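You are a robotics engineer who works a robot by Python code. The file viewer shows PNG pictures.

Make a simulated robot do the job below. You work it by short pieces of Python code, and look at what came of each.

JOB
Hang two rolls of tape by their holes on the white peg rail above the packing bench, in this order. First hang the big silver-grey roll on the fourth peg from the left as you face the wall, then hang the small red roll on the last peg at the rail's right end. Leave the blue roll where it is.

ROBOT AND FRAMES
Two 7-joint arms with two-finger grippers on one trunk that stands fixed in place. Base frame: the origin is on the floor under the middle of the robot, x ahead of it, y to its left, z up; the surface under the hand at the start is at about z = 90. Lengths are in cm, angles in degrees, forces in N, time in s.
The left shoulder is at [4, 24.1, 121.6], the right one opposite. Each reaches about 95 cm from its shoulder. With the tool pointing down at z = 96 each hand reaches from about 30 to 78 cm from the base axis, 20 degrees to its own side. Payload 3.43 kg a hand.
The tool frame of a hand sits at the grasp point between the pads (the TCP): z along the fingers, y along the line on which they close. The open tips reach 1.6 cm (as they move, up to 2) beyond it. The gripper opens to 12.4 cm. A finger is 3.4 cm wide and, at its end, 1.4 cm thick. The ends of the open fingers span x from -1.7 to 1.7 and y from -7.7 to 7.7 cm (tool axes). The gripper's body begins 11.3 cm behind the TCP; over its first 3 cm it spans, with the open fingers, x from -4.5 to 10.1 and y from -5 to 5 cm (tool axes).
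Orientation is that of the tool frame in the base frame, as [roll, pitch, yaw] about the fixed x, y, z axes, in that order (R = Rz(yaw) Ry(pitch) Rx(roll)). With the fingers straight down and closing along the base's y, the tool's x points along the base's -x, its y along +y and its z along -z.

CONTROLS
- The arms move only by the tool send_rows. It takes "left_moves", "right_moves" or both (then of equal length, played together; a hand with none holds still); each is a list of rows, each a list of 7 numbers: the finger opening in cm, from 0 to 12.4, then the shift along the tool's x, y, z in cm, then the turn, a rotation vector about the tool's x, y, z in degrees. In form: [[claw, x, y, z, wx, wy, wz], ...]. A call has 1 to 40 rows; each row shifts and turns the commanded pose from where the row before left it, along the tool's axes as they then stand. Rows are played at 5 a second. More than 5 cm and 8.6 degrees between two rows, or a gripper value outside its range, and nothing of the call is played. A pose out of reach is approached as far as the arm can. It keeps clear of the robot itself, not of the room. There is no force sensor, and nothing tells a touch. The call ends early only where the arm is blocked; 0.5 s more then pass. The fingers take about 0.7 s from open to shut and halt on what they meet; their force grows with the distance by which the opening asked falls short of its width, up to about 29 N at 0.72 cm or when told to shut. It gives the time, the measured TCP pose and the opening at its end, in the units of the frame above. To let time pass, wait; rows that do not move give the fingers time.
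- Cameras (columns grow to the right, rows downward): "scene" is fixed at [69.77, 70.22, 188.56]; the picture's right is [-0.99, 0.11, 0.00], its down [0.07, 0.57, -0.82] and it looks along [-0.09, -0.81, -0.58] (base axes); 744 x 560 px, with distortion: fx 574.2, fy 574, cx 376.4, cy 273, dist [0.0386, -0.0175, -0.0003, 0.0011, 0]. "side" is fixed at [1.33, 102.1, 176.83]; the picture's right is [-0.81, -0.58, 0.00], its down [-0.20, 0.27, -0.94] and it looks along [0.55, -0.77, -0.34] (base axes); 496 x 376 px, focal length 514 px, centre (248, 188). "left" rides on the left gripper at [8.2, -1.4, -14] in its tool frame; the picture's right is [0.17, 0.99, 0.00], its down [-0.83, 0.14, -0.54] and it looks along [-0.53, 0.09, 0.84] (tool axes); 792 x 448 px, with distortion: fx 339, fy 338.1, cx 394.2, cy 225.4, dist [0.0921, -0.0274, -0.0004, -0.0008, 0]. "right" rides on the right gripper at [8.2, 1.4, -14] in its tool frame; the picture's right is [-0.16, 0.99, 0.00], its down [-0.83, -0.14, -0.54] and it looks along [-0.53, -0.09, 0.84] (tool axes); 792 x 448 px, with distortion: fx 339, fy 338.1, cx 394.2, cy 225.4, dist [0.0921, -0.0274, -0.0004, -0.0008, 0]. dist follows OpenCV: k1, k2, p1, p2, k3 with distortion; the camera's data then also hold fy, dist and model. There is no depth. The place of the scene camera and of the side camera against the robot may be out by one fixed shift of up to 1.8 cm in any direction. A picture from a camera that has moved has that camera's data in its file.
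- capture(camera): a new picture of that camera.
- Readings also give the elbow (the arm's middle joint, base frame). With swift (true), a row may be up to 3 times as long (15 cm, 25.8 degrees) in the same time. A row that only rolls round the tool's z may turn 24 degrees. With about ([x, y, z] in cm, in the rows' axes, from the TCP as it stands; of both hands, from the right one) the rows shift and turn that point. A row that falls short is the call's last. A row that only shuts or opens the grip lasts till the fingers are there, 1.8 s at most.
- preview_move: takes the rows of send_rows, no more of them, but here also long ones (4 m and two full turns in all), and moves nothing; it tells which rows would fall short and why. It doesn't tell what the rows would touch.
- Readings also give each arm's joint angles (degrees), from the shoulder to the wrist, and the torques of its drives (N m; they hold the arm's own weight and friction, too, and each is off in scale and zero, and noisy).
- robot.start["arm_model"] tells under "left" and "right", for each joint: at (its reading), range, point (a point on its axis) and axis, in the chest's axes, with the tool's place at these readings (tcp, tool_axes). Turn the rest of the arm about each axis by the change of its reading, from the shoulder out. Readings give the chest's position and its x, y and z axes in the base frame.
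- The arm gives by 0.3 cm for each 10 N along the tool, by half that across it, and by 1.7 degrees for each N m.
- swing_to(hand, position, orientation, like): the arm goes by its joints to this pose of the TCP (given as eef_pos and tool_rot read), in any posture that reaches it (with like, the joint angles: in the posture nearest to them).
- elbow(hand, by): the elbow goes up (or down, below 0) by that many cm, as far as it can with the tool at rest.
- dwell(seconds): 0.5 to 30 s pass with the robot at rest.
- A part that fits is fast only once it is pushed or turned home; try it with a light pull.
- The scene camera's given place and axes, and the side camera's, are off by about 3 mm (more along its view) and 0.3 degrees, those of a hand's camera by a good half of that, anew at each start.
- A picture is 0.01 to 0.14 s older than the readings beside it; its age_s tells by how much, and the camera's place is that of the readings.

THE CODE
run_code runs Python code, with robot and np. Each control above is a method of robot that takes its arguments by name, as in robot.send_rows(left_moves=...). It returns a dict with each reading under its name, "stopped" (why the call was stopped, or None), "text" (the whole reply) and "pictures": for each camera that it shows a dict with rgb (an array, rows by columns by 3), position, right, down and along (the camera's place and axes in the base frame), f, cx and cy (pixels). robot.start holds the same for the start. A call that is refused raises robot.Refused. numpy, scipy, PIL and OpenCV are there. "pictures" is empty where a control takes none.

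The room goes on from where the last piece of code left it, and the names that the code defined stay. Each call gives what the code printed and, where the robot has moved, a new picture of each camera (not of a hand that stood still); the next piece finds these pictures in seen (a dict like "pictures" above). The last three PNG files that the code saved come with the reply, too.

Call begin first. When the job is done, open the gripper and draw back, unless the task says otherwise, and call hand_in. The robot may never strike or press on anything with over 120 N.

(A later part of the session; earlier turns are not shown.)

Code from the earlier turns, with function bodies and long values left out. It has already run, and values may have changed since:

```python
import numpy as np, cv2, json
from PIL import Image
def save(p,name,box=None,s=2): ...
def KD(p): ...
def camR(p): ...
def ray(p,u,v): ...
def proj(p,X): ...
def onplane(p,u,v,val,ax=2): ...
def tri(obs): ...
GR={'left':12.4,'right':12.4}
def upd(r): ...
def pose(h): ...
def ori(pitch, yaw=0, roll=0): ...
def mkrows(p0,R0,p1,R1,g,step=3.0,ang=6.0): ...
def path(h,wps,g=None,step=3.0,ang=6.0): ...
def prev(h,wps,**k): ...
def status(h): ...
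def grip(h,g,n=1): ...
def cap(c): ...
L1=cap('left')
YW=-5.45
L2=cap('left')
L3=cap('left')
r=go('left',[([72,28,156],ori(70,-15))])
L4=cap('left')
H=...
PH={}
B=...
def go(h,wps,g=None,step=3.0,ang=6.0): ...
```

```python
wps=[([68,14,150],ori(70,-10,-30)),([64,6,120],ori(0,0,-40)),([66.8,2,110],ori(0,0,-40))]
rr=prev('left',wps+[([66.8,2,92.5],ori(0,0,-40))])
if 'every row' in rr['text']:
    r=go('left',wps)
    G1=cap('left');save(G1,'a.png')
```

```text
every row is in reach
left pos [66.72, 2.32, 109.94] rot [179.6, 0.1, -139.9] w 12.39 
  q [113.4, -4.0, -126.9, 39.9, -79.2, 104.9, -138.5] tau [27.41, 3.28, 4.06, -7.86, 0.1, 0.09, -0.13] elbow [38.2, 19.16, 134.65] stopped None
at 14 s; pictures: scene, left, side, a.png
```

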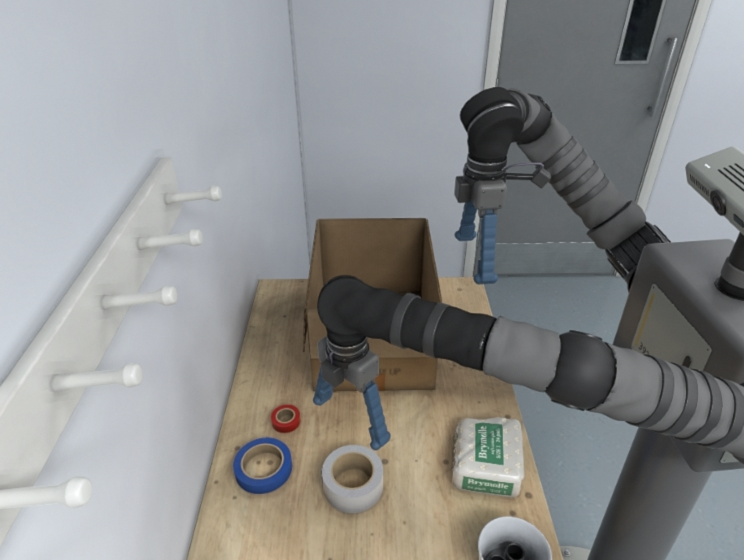

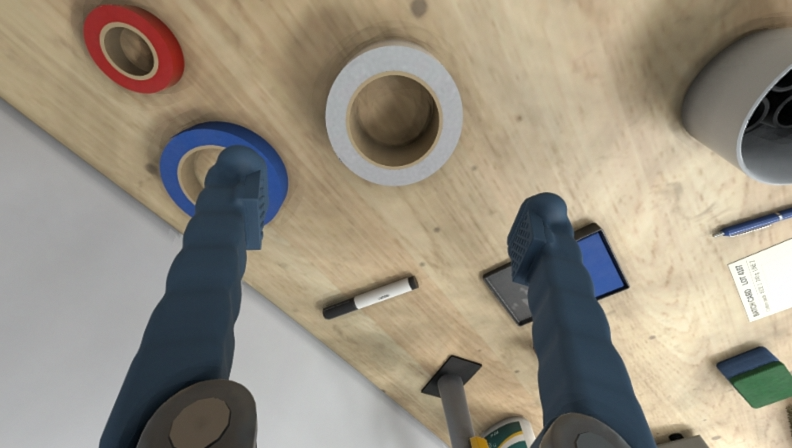

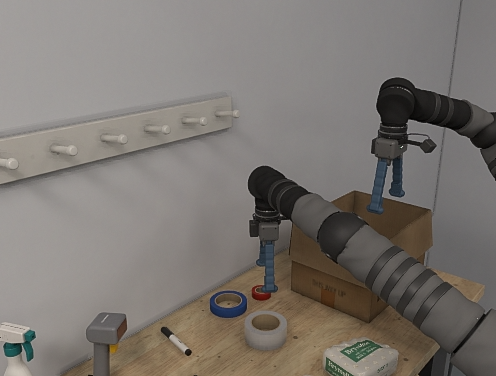

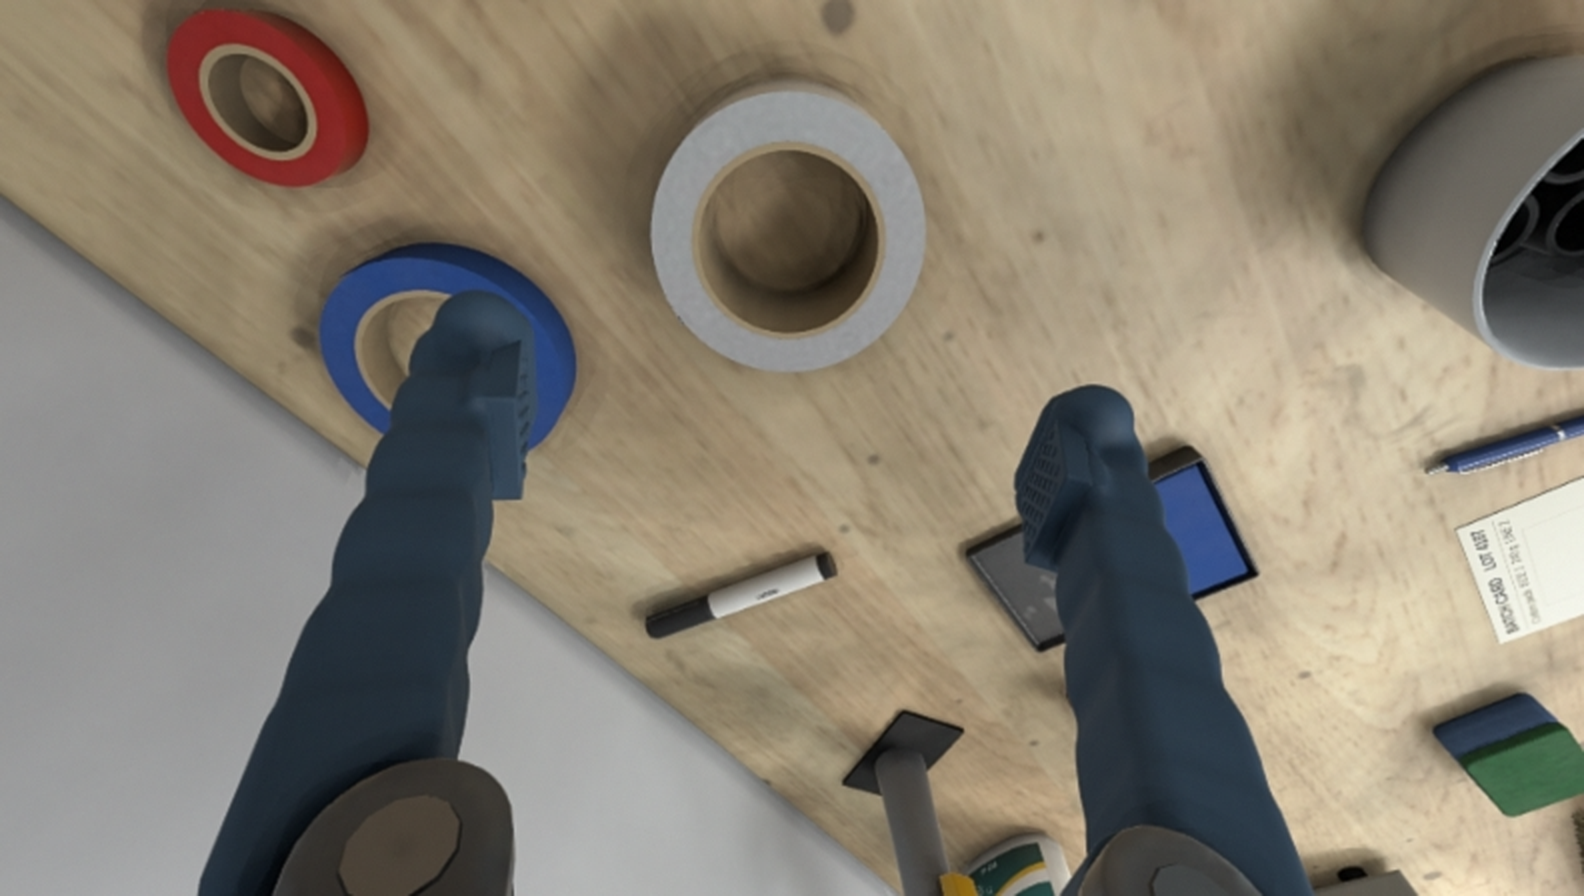

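```python
from scipy.optimize import least_squares
from scipy.ndimage import map_coordinates, gaussian_filter
def basis(n):
    n=np.array(n,float);n/=np.linalg.norm(n);a=np.cross(n,[0,1,0] if abs(n[1])<.9 else [1,0,0]);a/=np.linalg.norm(a);return a,np.cross(n,a),n
def circ(c,r,n=(0,0,1),th=None):
    a,b,n=basis(n)
    if th is None: th=np.linspace(0,2*np.pi,72,endpoint=False)
    return np.array(c)+r*(np.outer(np.cos(th),a)+np.outer(np.sin(th),b))
def draw(p,curves,name,box=None,s=3,pts=None):
    im=cv2.resize(p['rgb'],None,fx=s,fy=s,interpolation=cv2.INTER_CUBIC)
    cols=[(255,0,0),(0,255,0),(255,255,0),(255,0,255),(0,255,255),(255,128,0)]
    for i,c in enumerate(curves):
        for u,v in proj(p,c): 
            if abs(u)<5000 and abs(v)<5000: cv2.circle(im,(int(round(u*s-.5)),int(round(v*s-.5))),1,cols[i%6],-1)
    if pts is not None:
        for u,v in pts: cv2.circle(im,(int(round(u*s-.5)),int(round(v*s-.5))),1,(255,255,255),-1)
    if box: im=im[int(box[1]*s):int(box[3]*s),int(box[0]*s):int(box[2]*s)]
    Image.fromarray(im).save(name)
r=go('left',[([64,-3,106],None)]);G2=cap('left');save(G2,'a.png')
r=go('left',[([62,5,104],None)]);G3=cap('left');save(G3,'b.png')
```

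```text
left pos [64.05, -3.2, 105.8] rot [179.6, 0.3, -140.0] w 12.39 
  q [111.8, -6.2, -124.2, 46.9, -79.1, 97.9, -126.8] tau [25.63, 3.54, 4.84, -7.3, 0.14, 0.06, -0.13] elbow [38.32, 17.92, 133.31] stopped None
left pos [62.03, 5.01, 103.95] rot [179.8, 0.2, -140.1] w 12.39 
  q [115.2, 8.5, -124.0, 68.0, -81.0, 89.2, -119.3] tau [25.46, 1.27, 6.08, -7.24, 0.18, 0.21, -0.2] elbow [37.75, 26.82, 135.71] stopped None
at 17 s; pictures: scene, left, side, a.png, b.png
```

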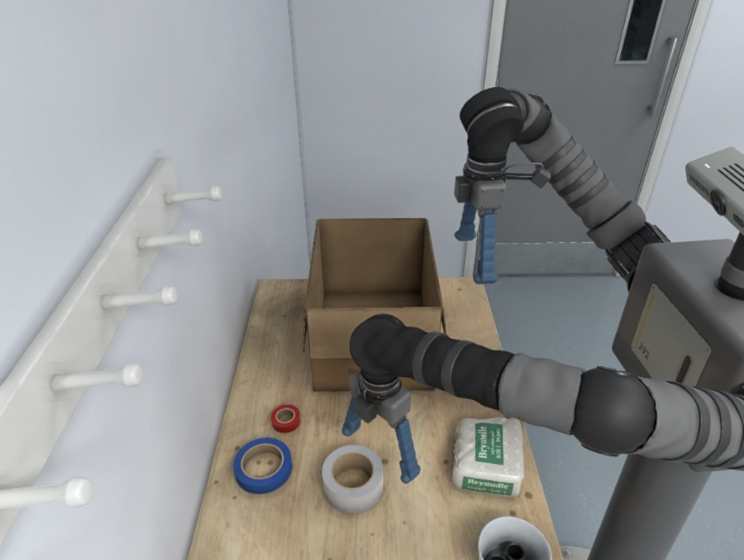

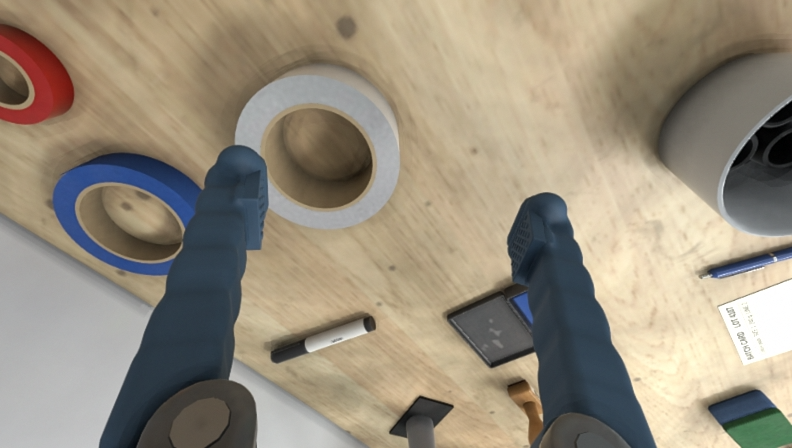

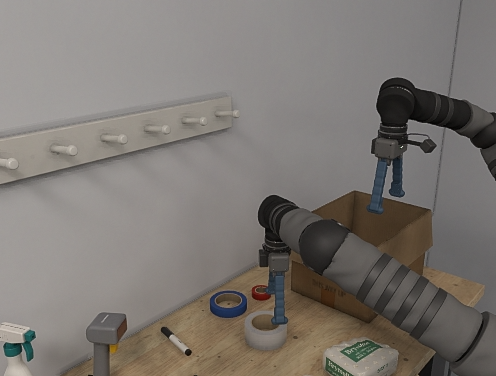

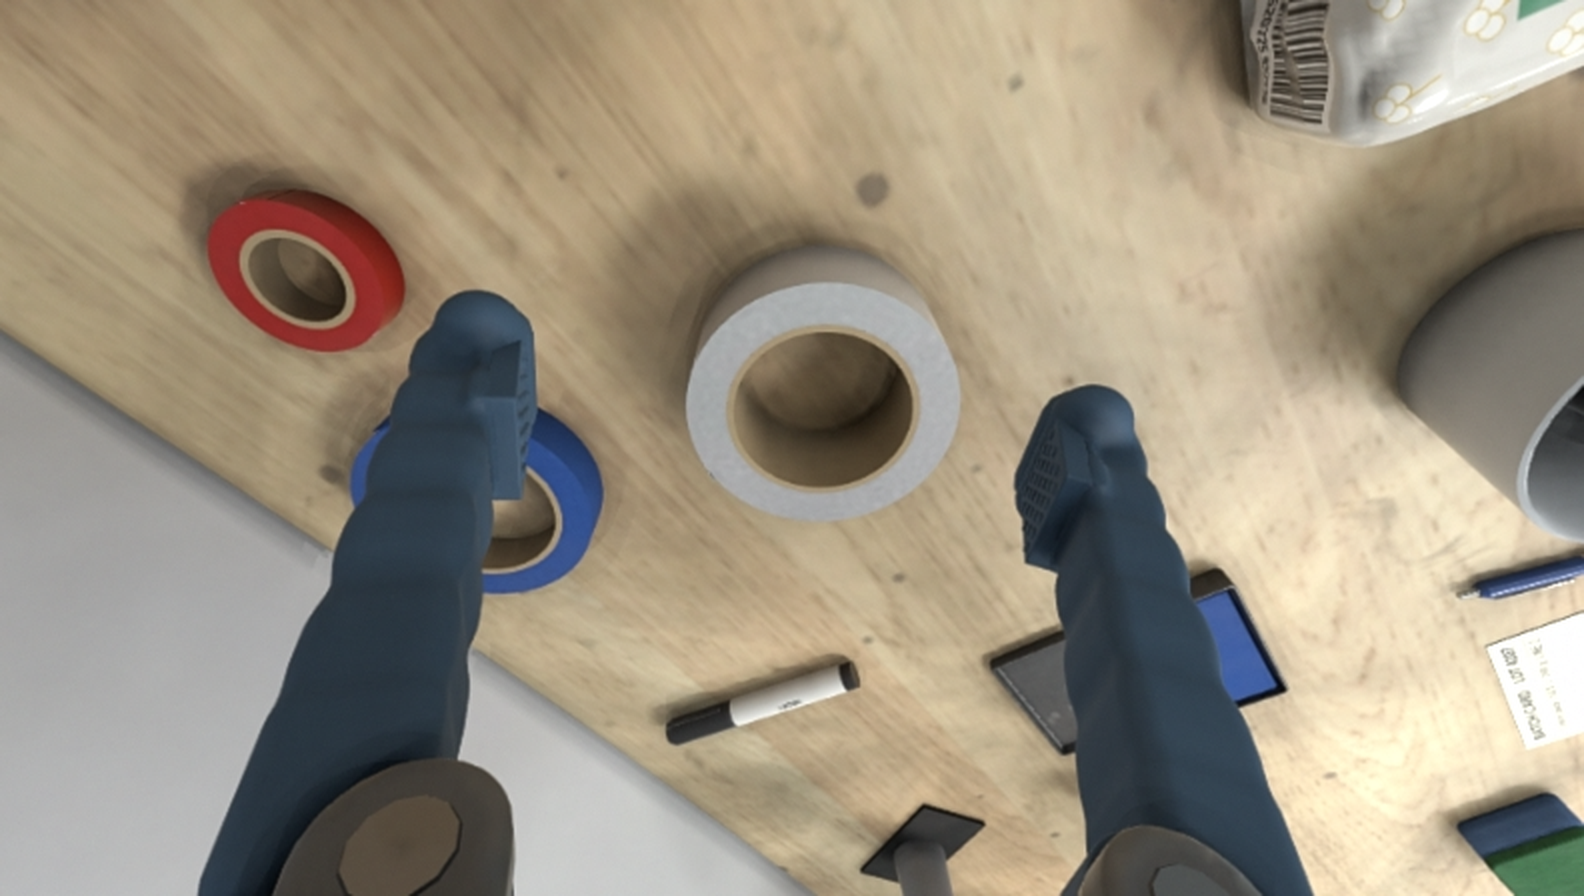

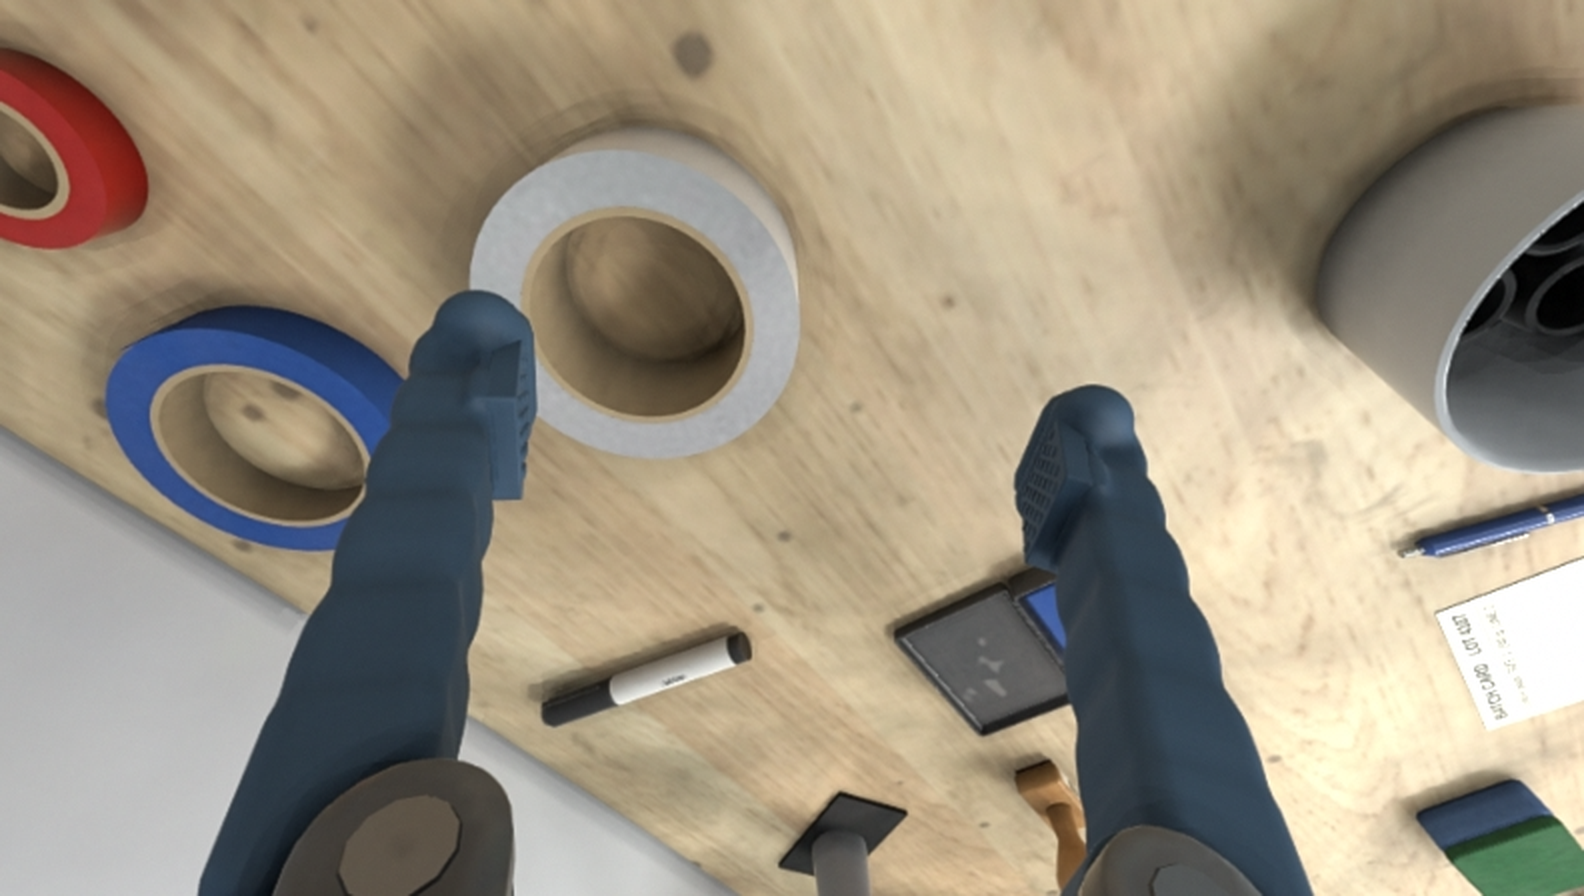

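```python
def edges(p,c,r,feat,sign,w=0.6,n=(0,0,1),N=90,minc=0):
    # radial search, returns pixel points; sign=+1: feature rises outward
    F=gaussian_filter(feat(p['rgb'].astype(float)),0.6)
    th=np.linspace(0,2*np.pi,N,endpoint=False);rs=np.linspace(r-w,r+w,49)
    uv=np.stack([proj(p,circ(c,x,n,th)) for x in rs],1)
    val=map_coordinates(F,[uv[...,1]-.5,uv[...,0]-.5],order=3,mode='nearest')
    g=np.gradient(val,axis=1)*sign
    out=[]
    for i in range(N):
        j=g[i].argmax()
        u,v=uv[i,j]
        if 2<j<46 and g[i,j]>minc and 2<u<p['rgb'].shape[1]-2 and 2<v<p['rgb'].shape[0]-2: out.append(uv[i,j])
    return np.array(out)
def fitflat(views,c0,r0,fixz=None):
    # views: list of (p,pts,k) k index of radius
    rays=[(np.array([ray(p,u,v)[1] for u,v in pts]),np.array(p['position']),k) for p,pts,k in views]
    def f(x):
        z=x[2] if fixz is None else fixz;res=[]
        for d,o,k in rays:
            X=o+d*((z-o[2])/d[:,2])[:,None]
            res.append(np.hypot(X[:,0]-x[0],X[:,1]-x[1])-x[3+k])
        return np.concatenate(res)
    s=least_squares(f,list(c0)+list(r0),loss='soft_l1',f_scale=0.03)
    return s.x,np.median(np.abs(s.fun))
fg=lambda a:a[...,2]-a[...,0]
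c=tri([(G1,789/2,241/2),(G2,823/2,409/2),(G3,636/2,314/2)]);print(c)
cg=c[0];rg=[5.7,4.0]
for it in range(2):
    V=[]
    for p in (G1,G2,G3):
        V+=[(p,edges(p,cg,rg[0],fg,-1),0),(p,edges(p,cg,rg[1],fg,+1),1)]
    x,e=fitflat(V,cg,rg);cg=x[:3];rg=x[3:];print(x,e)
for i in range(3): print(fitflat(V[2*i:2*i+2],cg,rg,cg[2]))
draw(G2,[circ(cg,rg[0]),circ(cg,rg[1]),circ([cg[0],cg[1],90],rg[0])],'a.png',box=(300,80,520,290),s=5)
fr=lambda a:a[...,0]-a[...,1]
cr=tri([(G1,258/2,101/2),(G2,297/2,279/2)])[0];rr_=[2.95,1.8]
for it in range(2):
    V=[]
    for p in (G1,G2,G3):
        V+=[(p,edges(p,cr,rr_[1],fr,+1,w=.5),0)]
    x,e=fitflat(V,cr,rr_[1:]);cr=x[:3];rr_[1]=x[3];print(x,e)
draw(G2,[circ(cr,2.9),circ(cr,rr_[1]),circ([cr[0],cr[1],90],2.9),circ(cr,1.55)],'b.png',box=(80,80,230,190),s=7)
print('table',tri([(G1,838/2,14/2),(G2,873/2,189/2),(G3,692/2,54/2)]),tri([(G1,873/2,459/2),(G2,898/2,577/2),(G3,784/2,536/2)]))
```

```text
(array([66.45,  2.  , 95.35]), array([0.04, 0.12, 0.11]))
[66.7   2.34 95.18  5.69  4.04] 0.03464245389045928
[66.7   2.34 95.17  5.69  4.04] 0.026327207139913433
(array([66.69,  2.32, 95.17,  5.69,  4.04]), np.float64(0.007929913067501904))
(array([66.84,  2.36, 93.81,  5.7 ,  4.05]), np.float64(0.007840465809493935))
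(array([66.65,  2.36, 95.18,  5.68,  4.03]), np.float64(0.007910751128681781))
[ 79.29 -14.52  93.03   1.98] 0.04667829159807102
[ 79.52 -14.62  92.61   2.01] 0.0424060230572878
table (array([60.05, -2.36, 90.45]), array([0.05, 0.09, 0.05])) (array([71.88, 16.15, 90.27]), array([0.06, 0.11, 0.07]))
at 17 s; pictures: a.png, b.png
```

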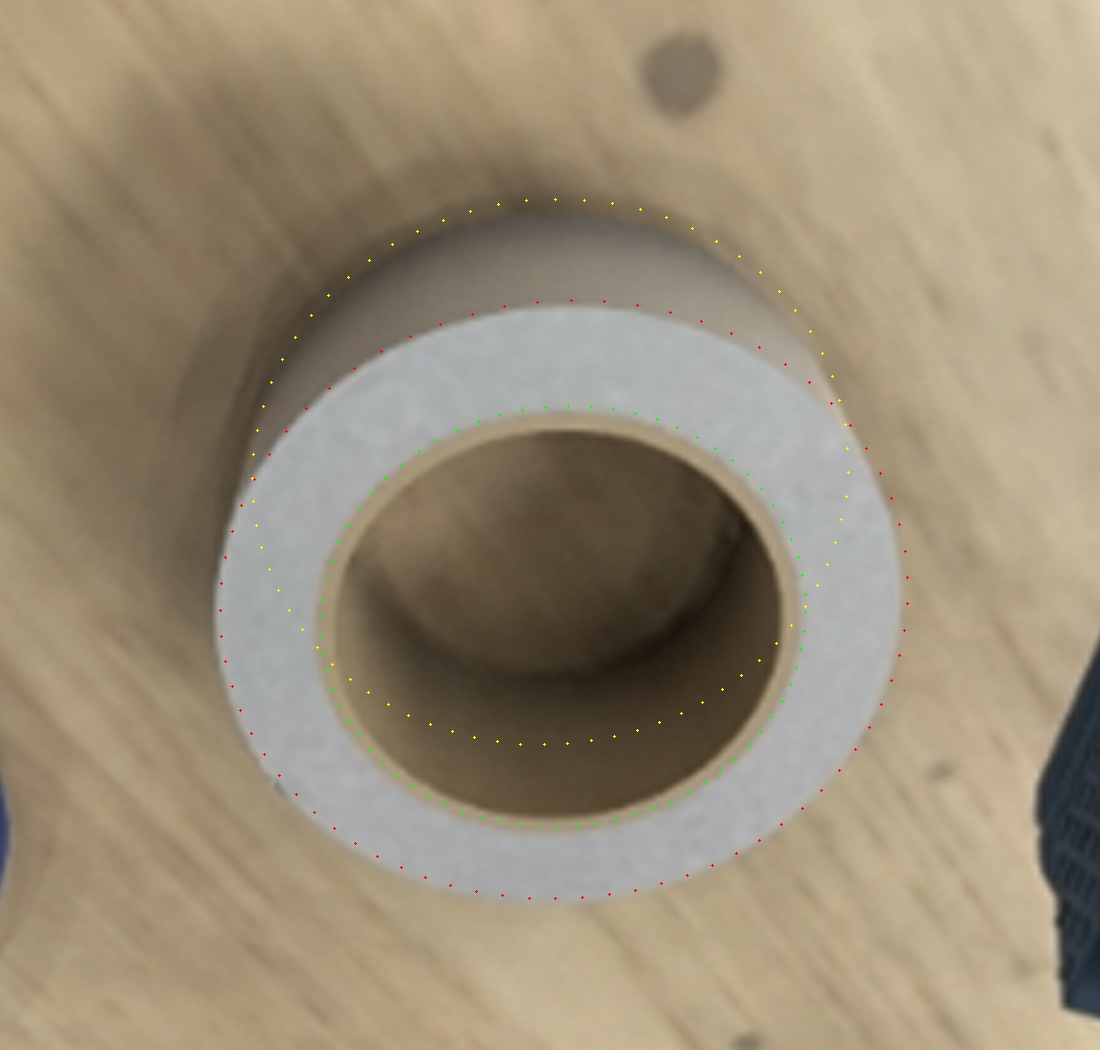

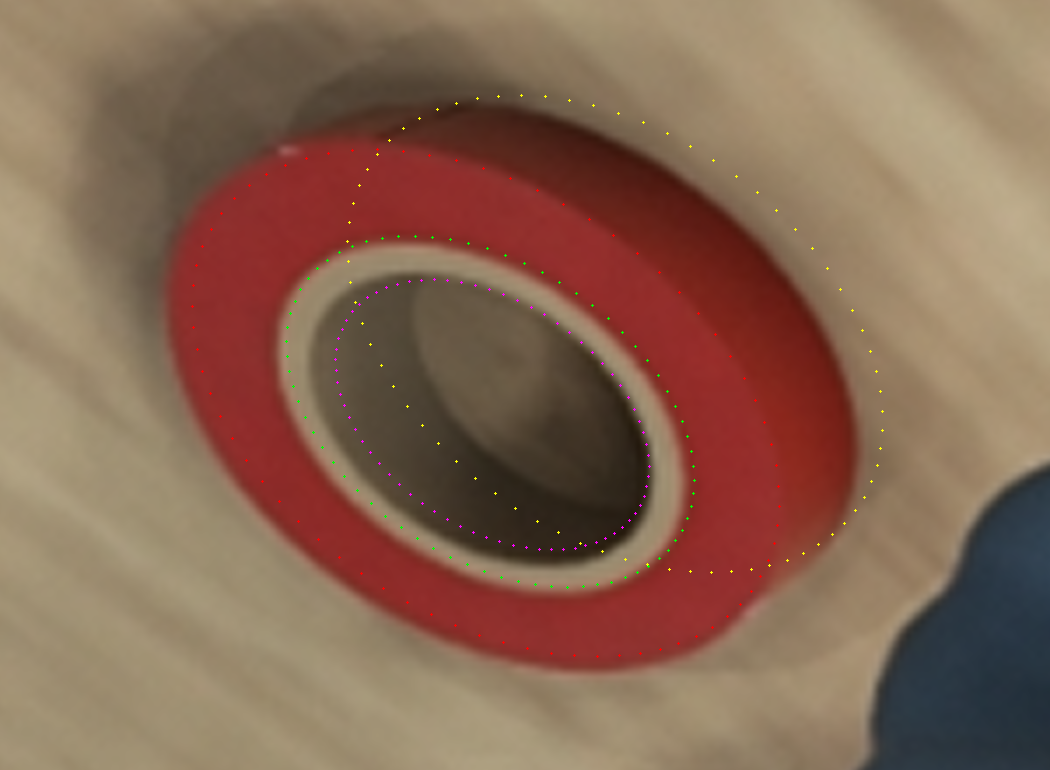

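```python
R1=cap('right');sc1=cap('scene')
p,R=pose('left')
def tl(pts,p,R): return p+np.array(pts,float)@R.T
lines=[tl([[0,s*6.2,z] for z in np.arange(-11,2.1,1)],p,R) for s in(1,-1)]+[tl([[0,s*7.7,z] for z in np.arange(-11,2.1,1)],p,R) for s in(1,-1)]
print(proj(R1,p))
draw(R1,lines,'a.png',s=2)
draw(sc1,lines,'b.png',box=(320,370,450,500),s=8)
I=dict(G1);I['position']=np.array([8.2,-1.4,-14.]);Rg=pose('left')[1]
I['position']=R.T@(G3['position']-p)
for k in('right','down','along'):I[k]=R.T@G3[k]
print(I['position'],I['right'],I['down'],I['along'])
draw(I,[np.array([[x,s*6.2,z] for z in np.arange(-4,2.1,.5) for s in (1,-1)]) for x in (1.2,0,-1.2)],'c.png',box=(180,120,620,330),s=3.5)
```

```text
[[554.86 212.58]]
[  8.27  -1.4  -14.06] [ 0.17  0.99 -0.  ] [-0.83  0.14 -0.54] [-0.53  0.09  0.84]
at 17 s; pictures: a.png, b.png, c.png
```

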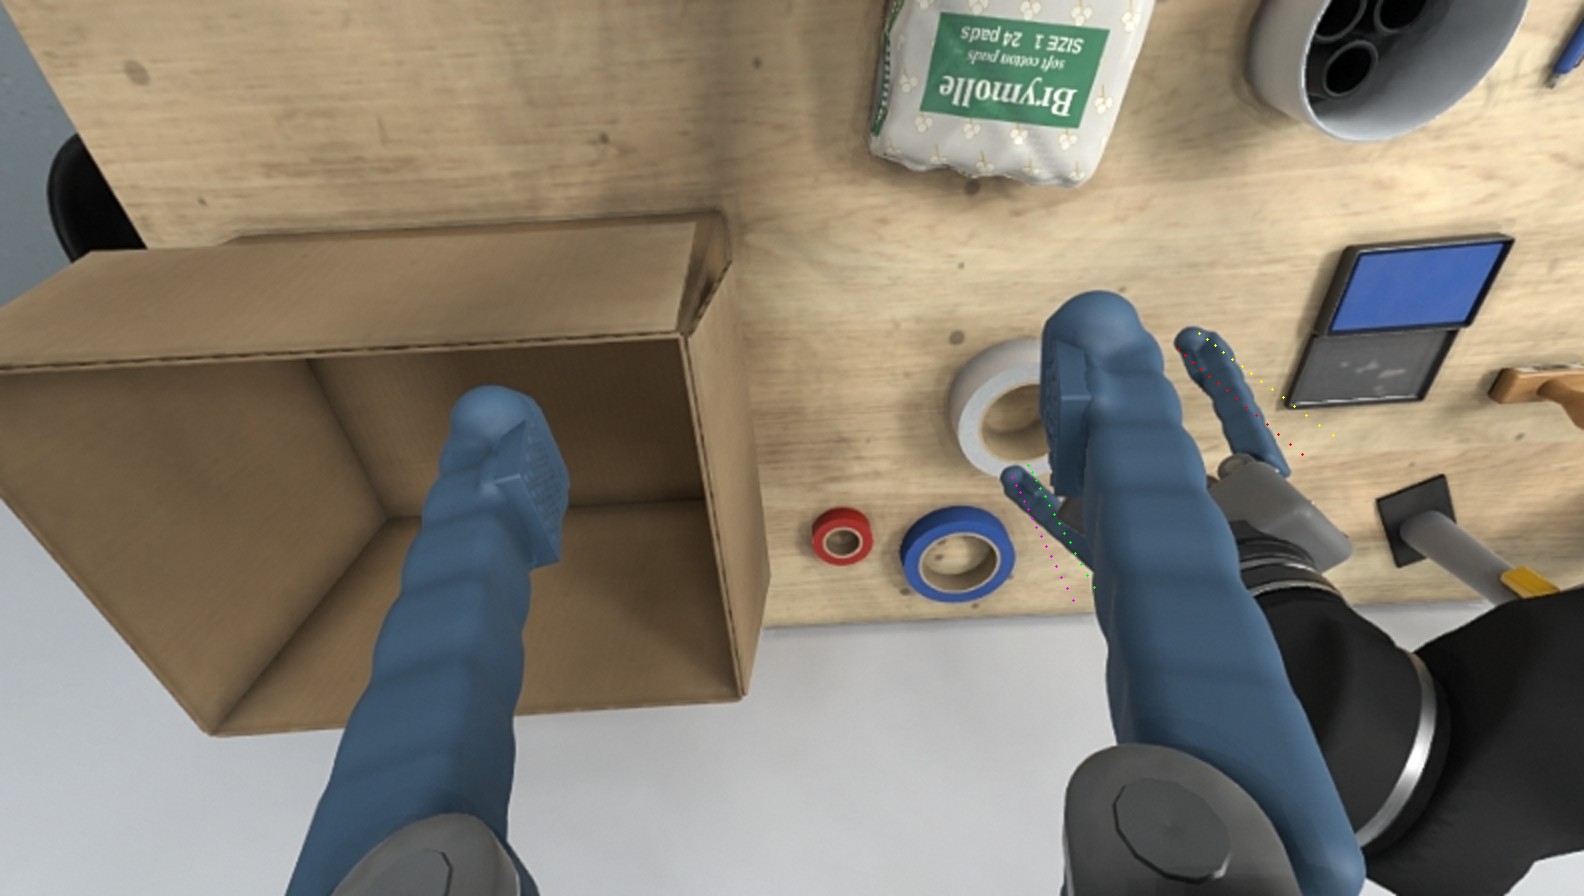

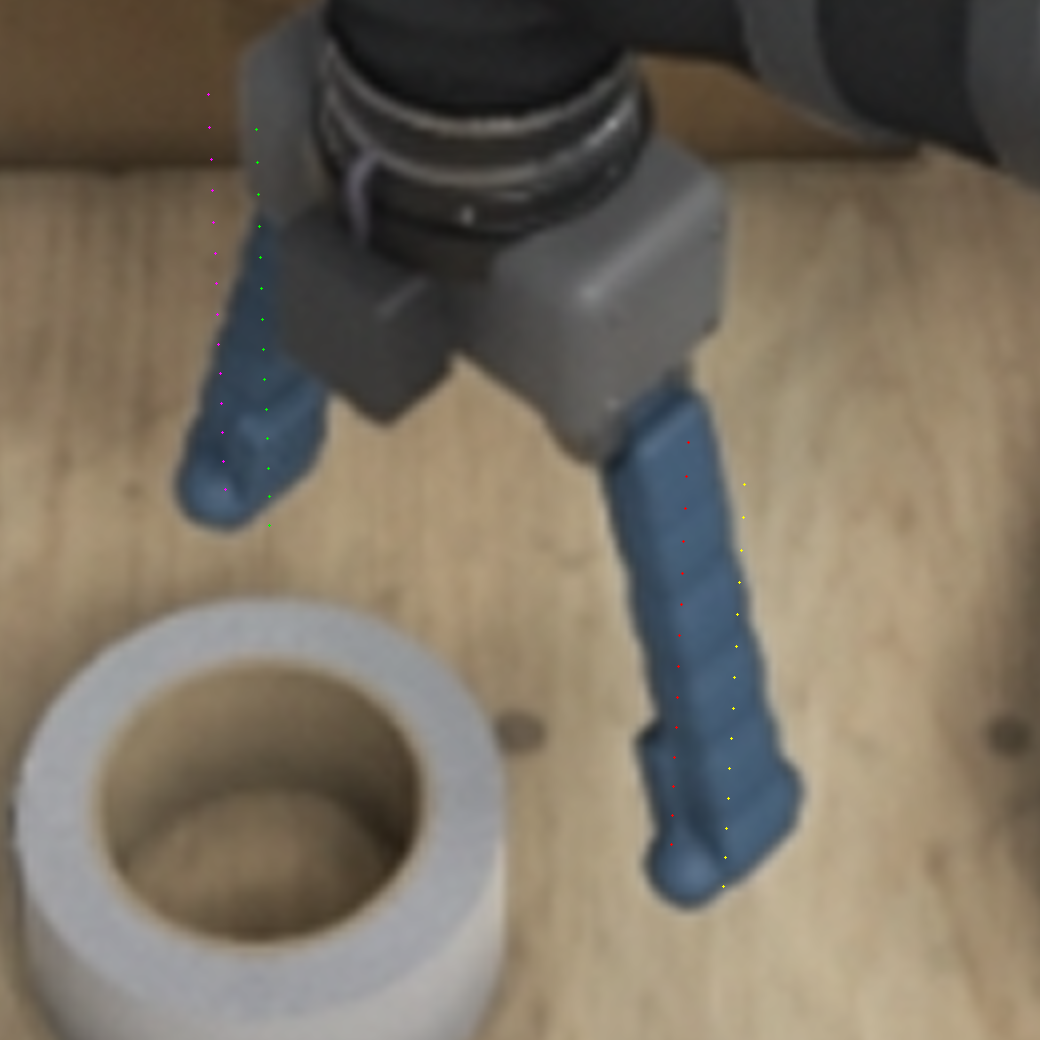

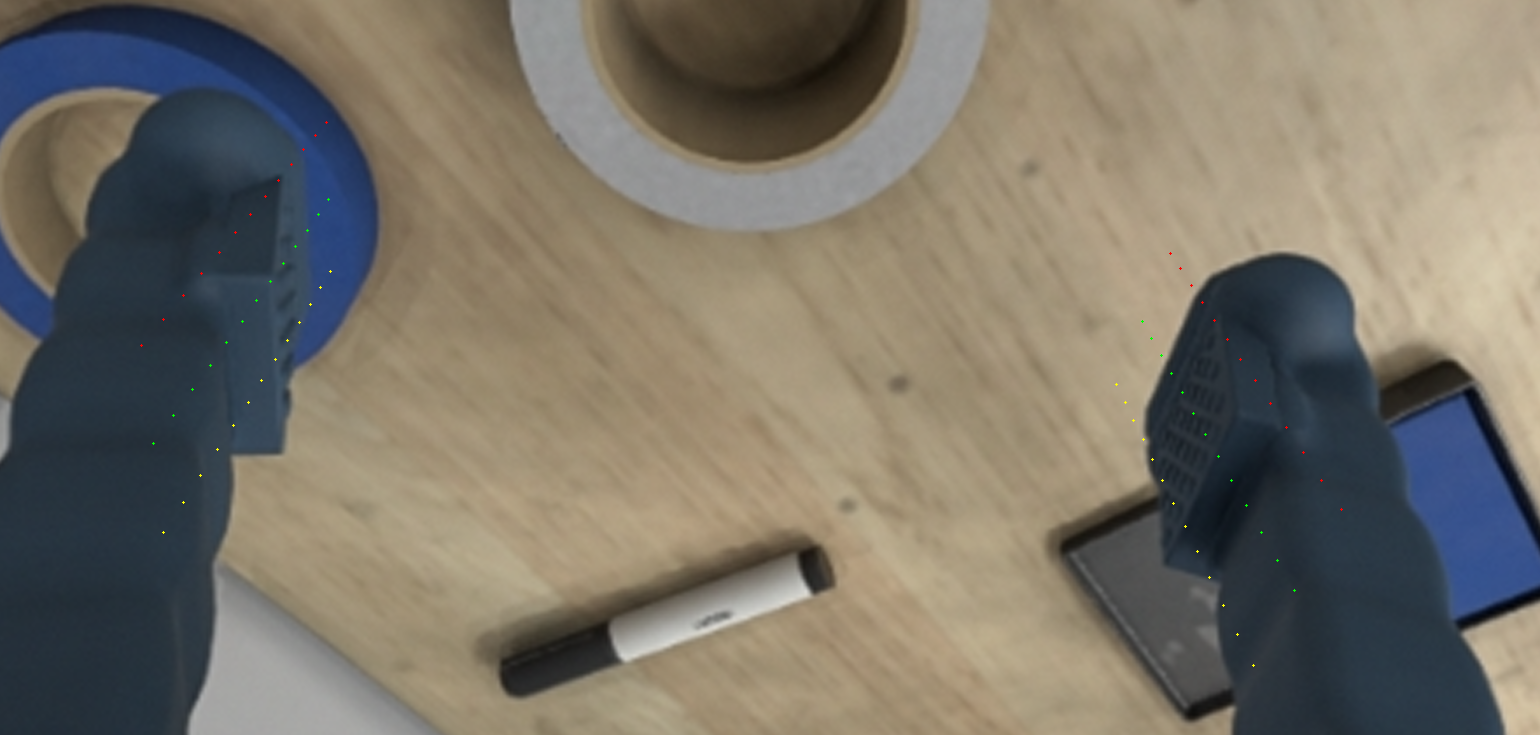

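```python
def toolcam(pic,h):
    p,R=pose(h);I=dict(pic);I['position']=R.T@(pic['position']-p)
    for k in('right','down','along'):I[k]=R.T@pic[k]
    return I
for w in (1.0,1.1,1.2,1.3):
    print(w,onplane(I,258,199,w,0),onplane(I,260.9,249,-w,0),onplane(I,261.4,170,w,0),'|',onplane(I,180+1237/3.5,120+415/3.5,w,0),onplane(I,180+1163/3.5,120+562/3.5,-w,0),onplane(I,180+1221/3.5,120+318/3.5,w,0))
grip('left',6.0,2);F6=toolcam(cap('left'),'left')
draw(F6,[np.array([[x,s*3.0,z] for z in np.arange(-4,2.1,.5) for s in (1,-1)]) for x in (1.2,0,-1.2)],'a.png',box=(240,120,560,330),s=4)
grip('left',1.9,2);F2=toolcam(cap('left'),'left')
draw(F2,[np.array([[x,s*.95,z] for z in np.arange(-4,2.1,.5) for s in (1,-1)]) for x in (1.2,0,-1.2)],'b.png',box=(240,120,560,330),s=4)
save(cap('right'),'c.png',box=(470,130,670,330),s=5)
```

```text
1.0 [ 1.   -5.63 -2.02] [-1.   -5.41 -2.64] [ 1.   -6.32  0.57] | [ 1.    5.85 -2.04] [-1.    5.49 -2.57] [1.   6.54 0.5 ]
1.1 [ 1.1  -5.57 -2.19] [-1.1  -5.45 -2.51] [ 1.1  -6.25  0.37] | [ 1.1   5.75 -2.21] [-1.1   5.56 -2.44] [1.1  6.43 0.3 ]
1.2 [ 1.2  -5.52 -2.35] [-1.2  -5.49 -2.39] [ 1.2  -6.18  0.17] | [ 1.2   5.65 -2.37] [-1.2   5.64 -2.32] [1.2  6.32 0.1 ]
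1.3 [ 1.3  -5.46 -2.52] [-1.3  -5.54 -2.27] [ 1.3  -6.11 -0.04] | [ 1.3   5.55 -2.54] [-1.3   5.71 -2.2 ] [ 1.3   6.21 -0.1 ]
left pos [62.03, 5.03, 103.95] rot [179.6, 0.2, -140.0] w 6.1 
  q [115.2, 8.4, -124.0, 67.9, -80.9, 89.3, -119.4] tau [25.75, 2.13, 6.27, -7.1, 0.08, 0.16, -0.15] elbow [38.15, 26.83, 135.83] stopped None
left pos [62.03, 5.03, 103.96] rot [179.7, 0.2, -140.0] w 1.93 
  q [115.2, 8.4, -124.0, 67.9, -80.9, 89.3, -119.4] tau [25.56, 1.6, 6.38, -7.1, 0.09, 0.16, -0.15] elbow [38.15, 26.83, 135.83] stopped None
at 19 s; pictures: scene, left, side, a.png, b.png, c.png
```

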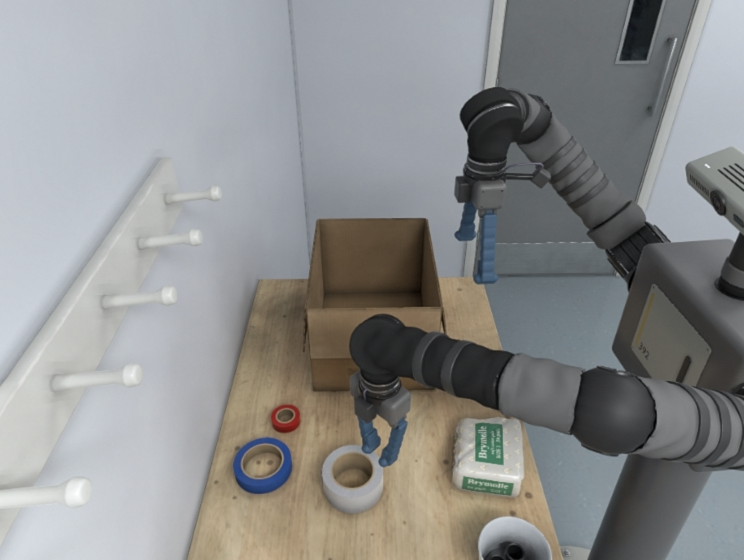

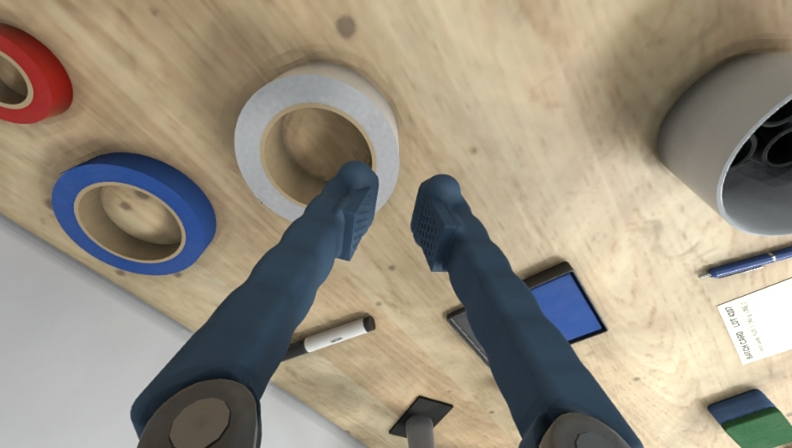

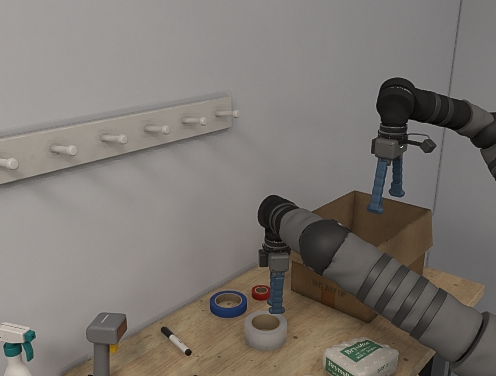

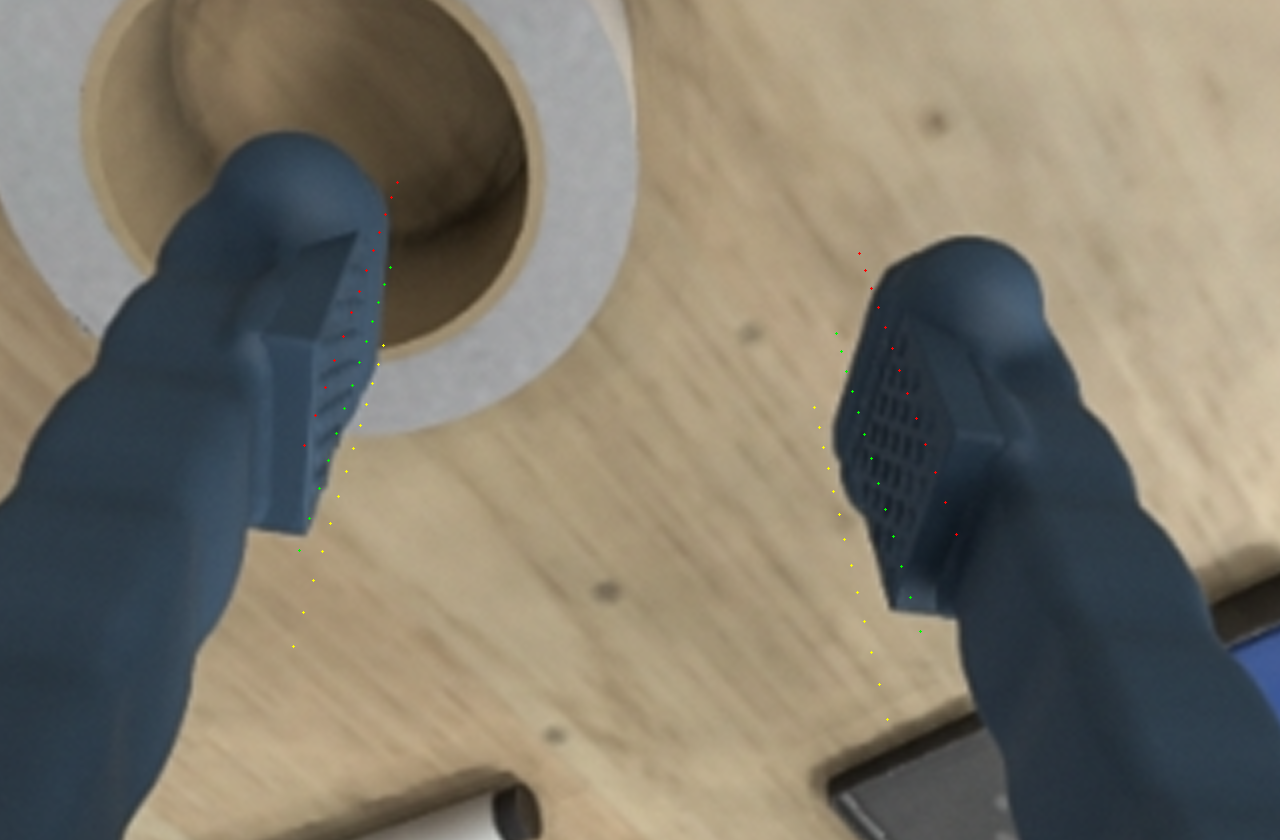

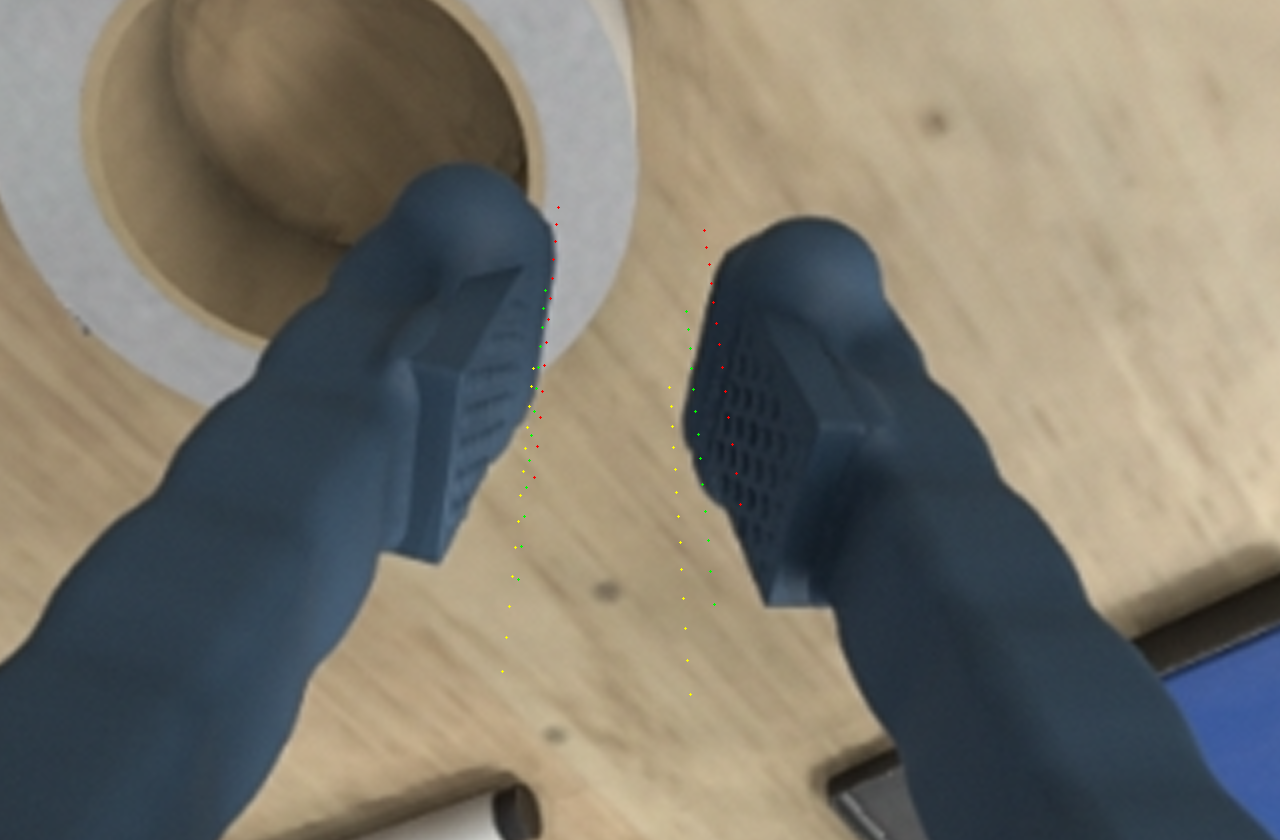

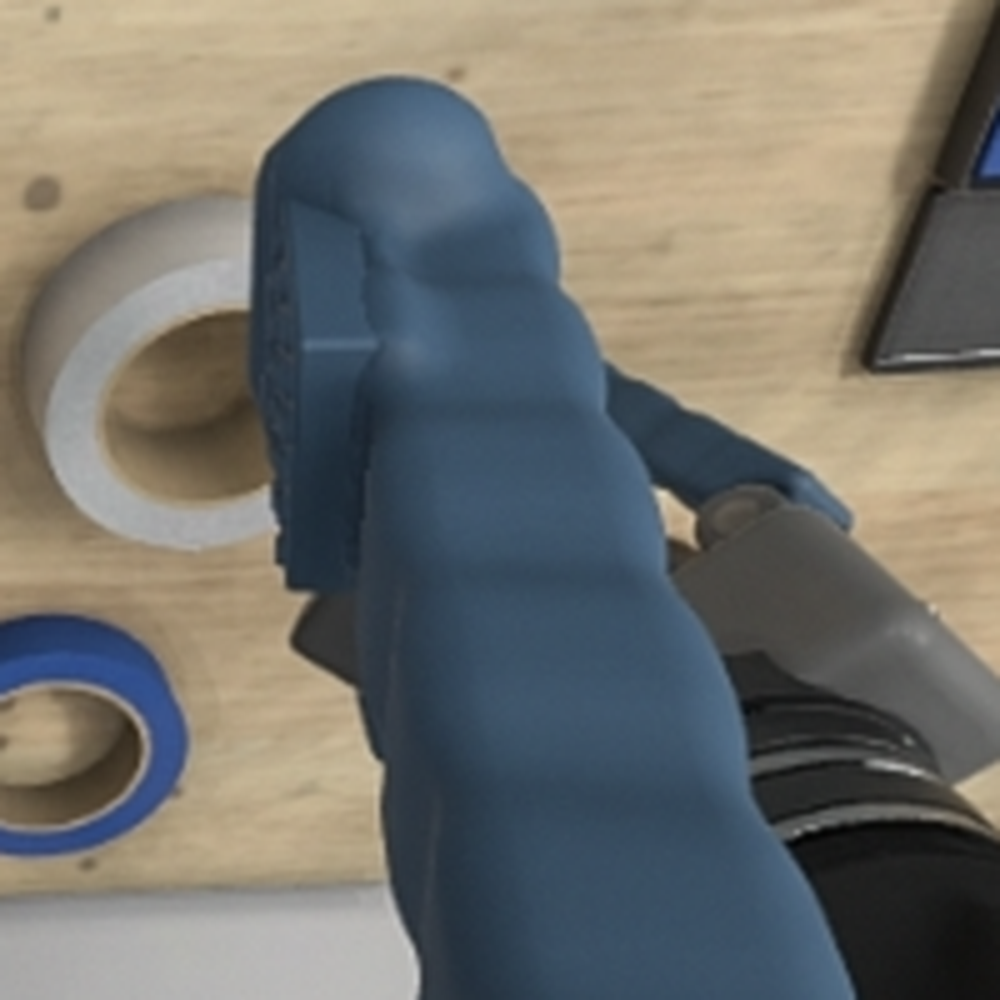

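```python
Rg=ori(0,0,-40)
pg=np.array([66.7,2.34,0])+4.62*Rg[:,1]
print(pg)
r=go('left',[([pg[0],pg[1],99],Rg)],g=4.6)
G4=cap('left')
V=[(G4,edges(G4,cg,rg[0],fg,-1,minc=1),0),(G4,edges(G4,cg,rg[1],fg,+1,minc=1),1)]
x,e=fitflat(V,cg,rg,95.15);print(x,e)
p,R=pose('left');print('centre in tool',R.T@(np.array([x[0],x[1],95.15])-p))
draw(G4,[circ(cg,rg[0]),circ(cg,3.8)],'a.png',s=2)
```

```text
[63.73  5.88  0.  ]
left pos [63.78, 5.99, 99.05] rot [-180.0, -0.3, -140.1] w 4.65 
  q [109.6, 8.3, -124.8, 64.6, -82.1, 85.7, -120.0] tau [26.09, 1.34, 6.56, -6.28, 0.17, 0.06, -0.21] elbow [39.01, 26.71, 132.14] stopped None
[66.71  2.46 95.4   5.67  4.03] 0.007704656904416574
centre in tool [-0.01 -4.59  3.9 ]
at 20 s; pictures: scene, left, side, a.png
```

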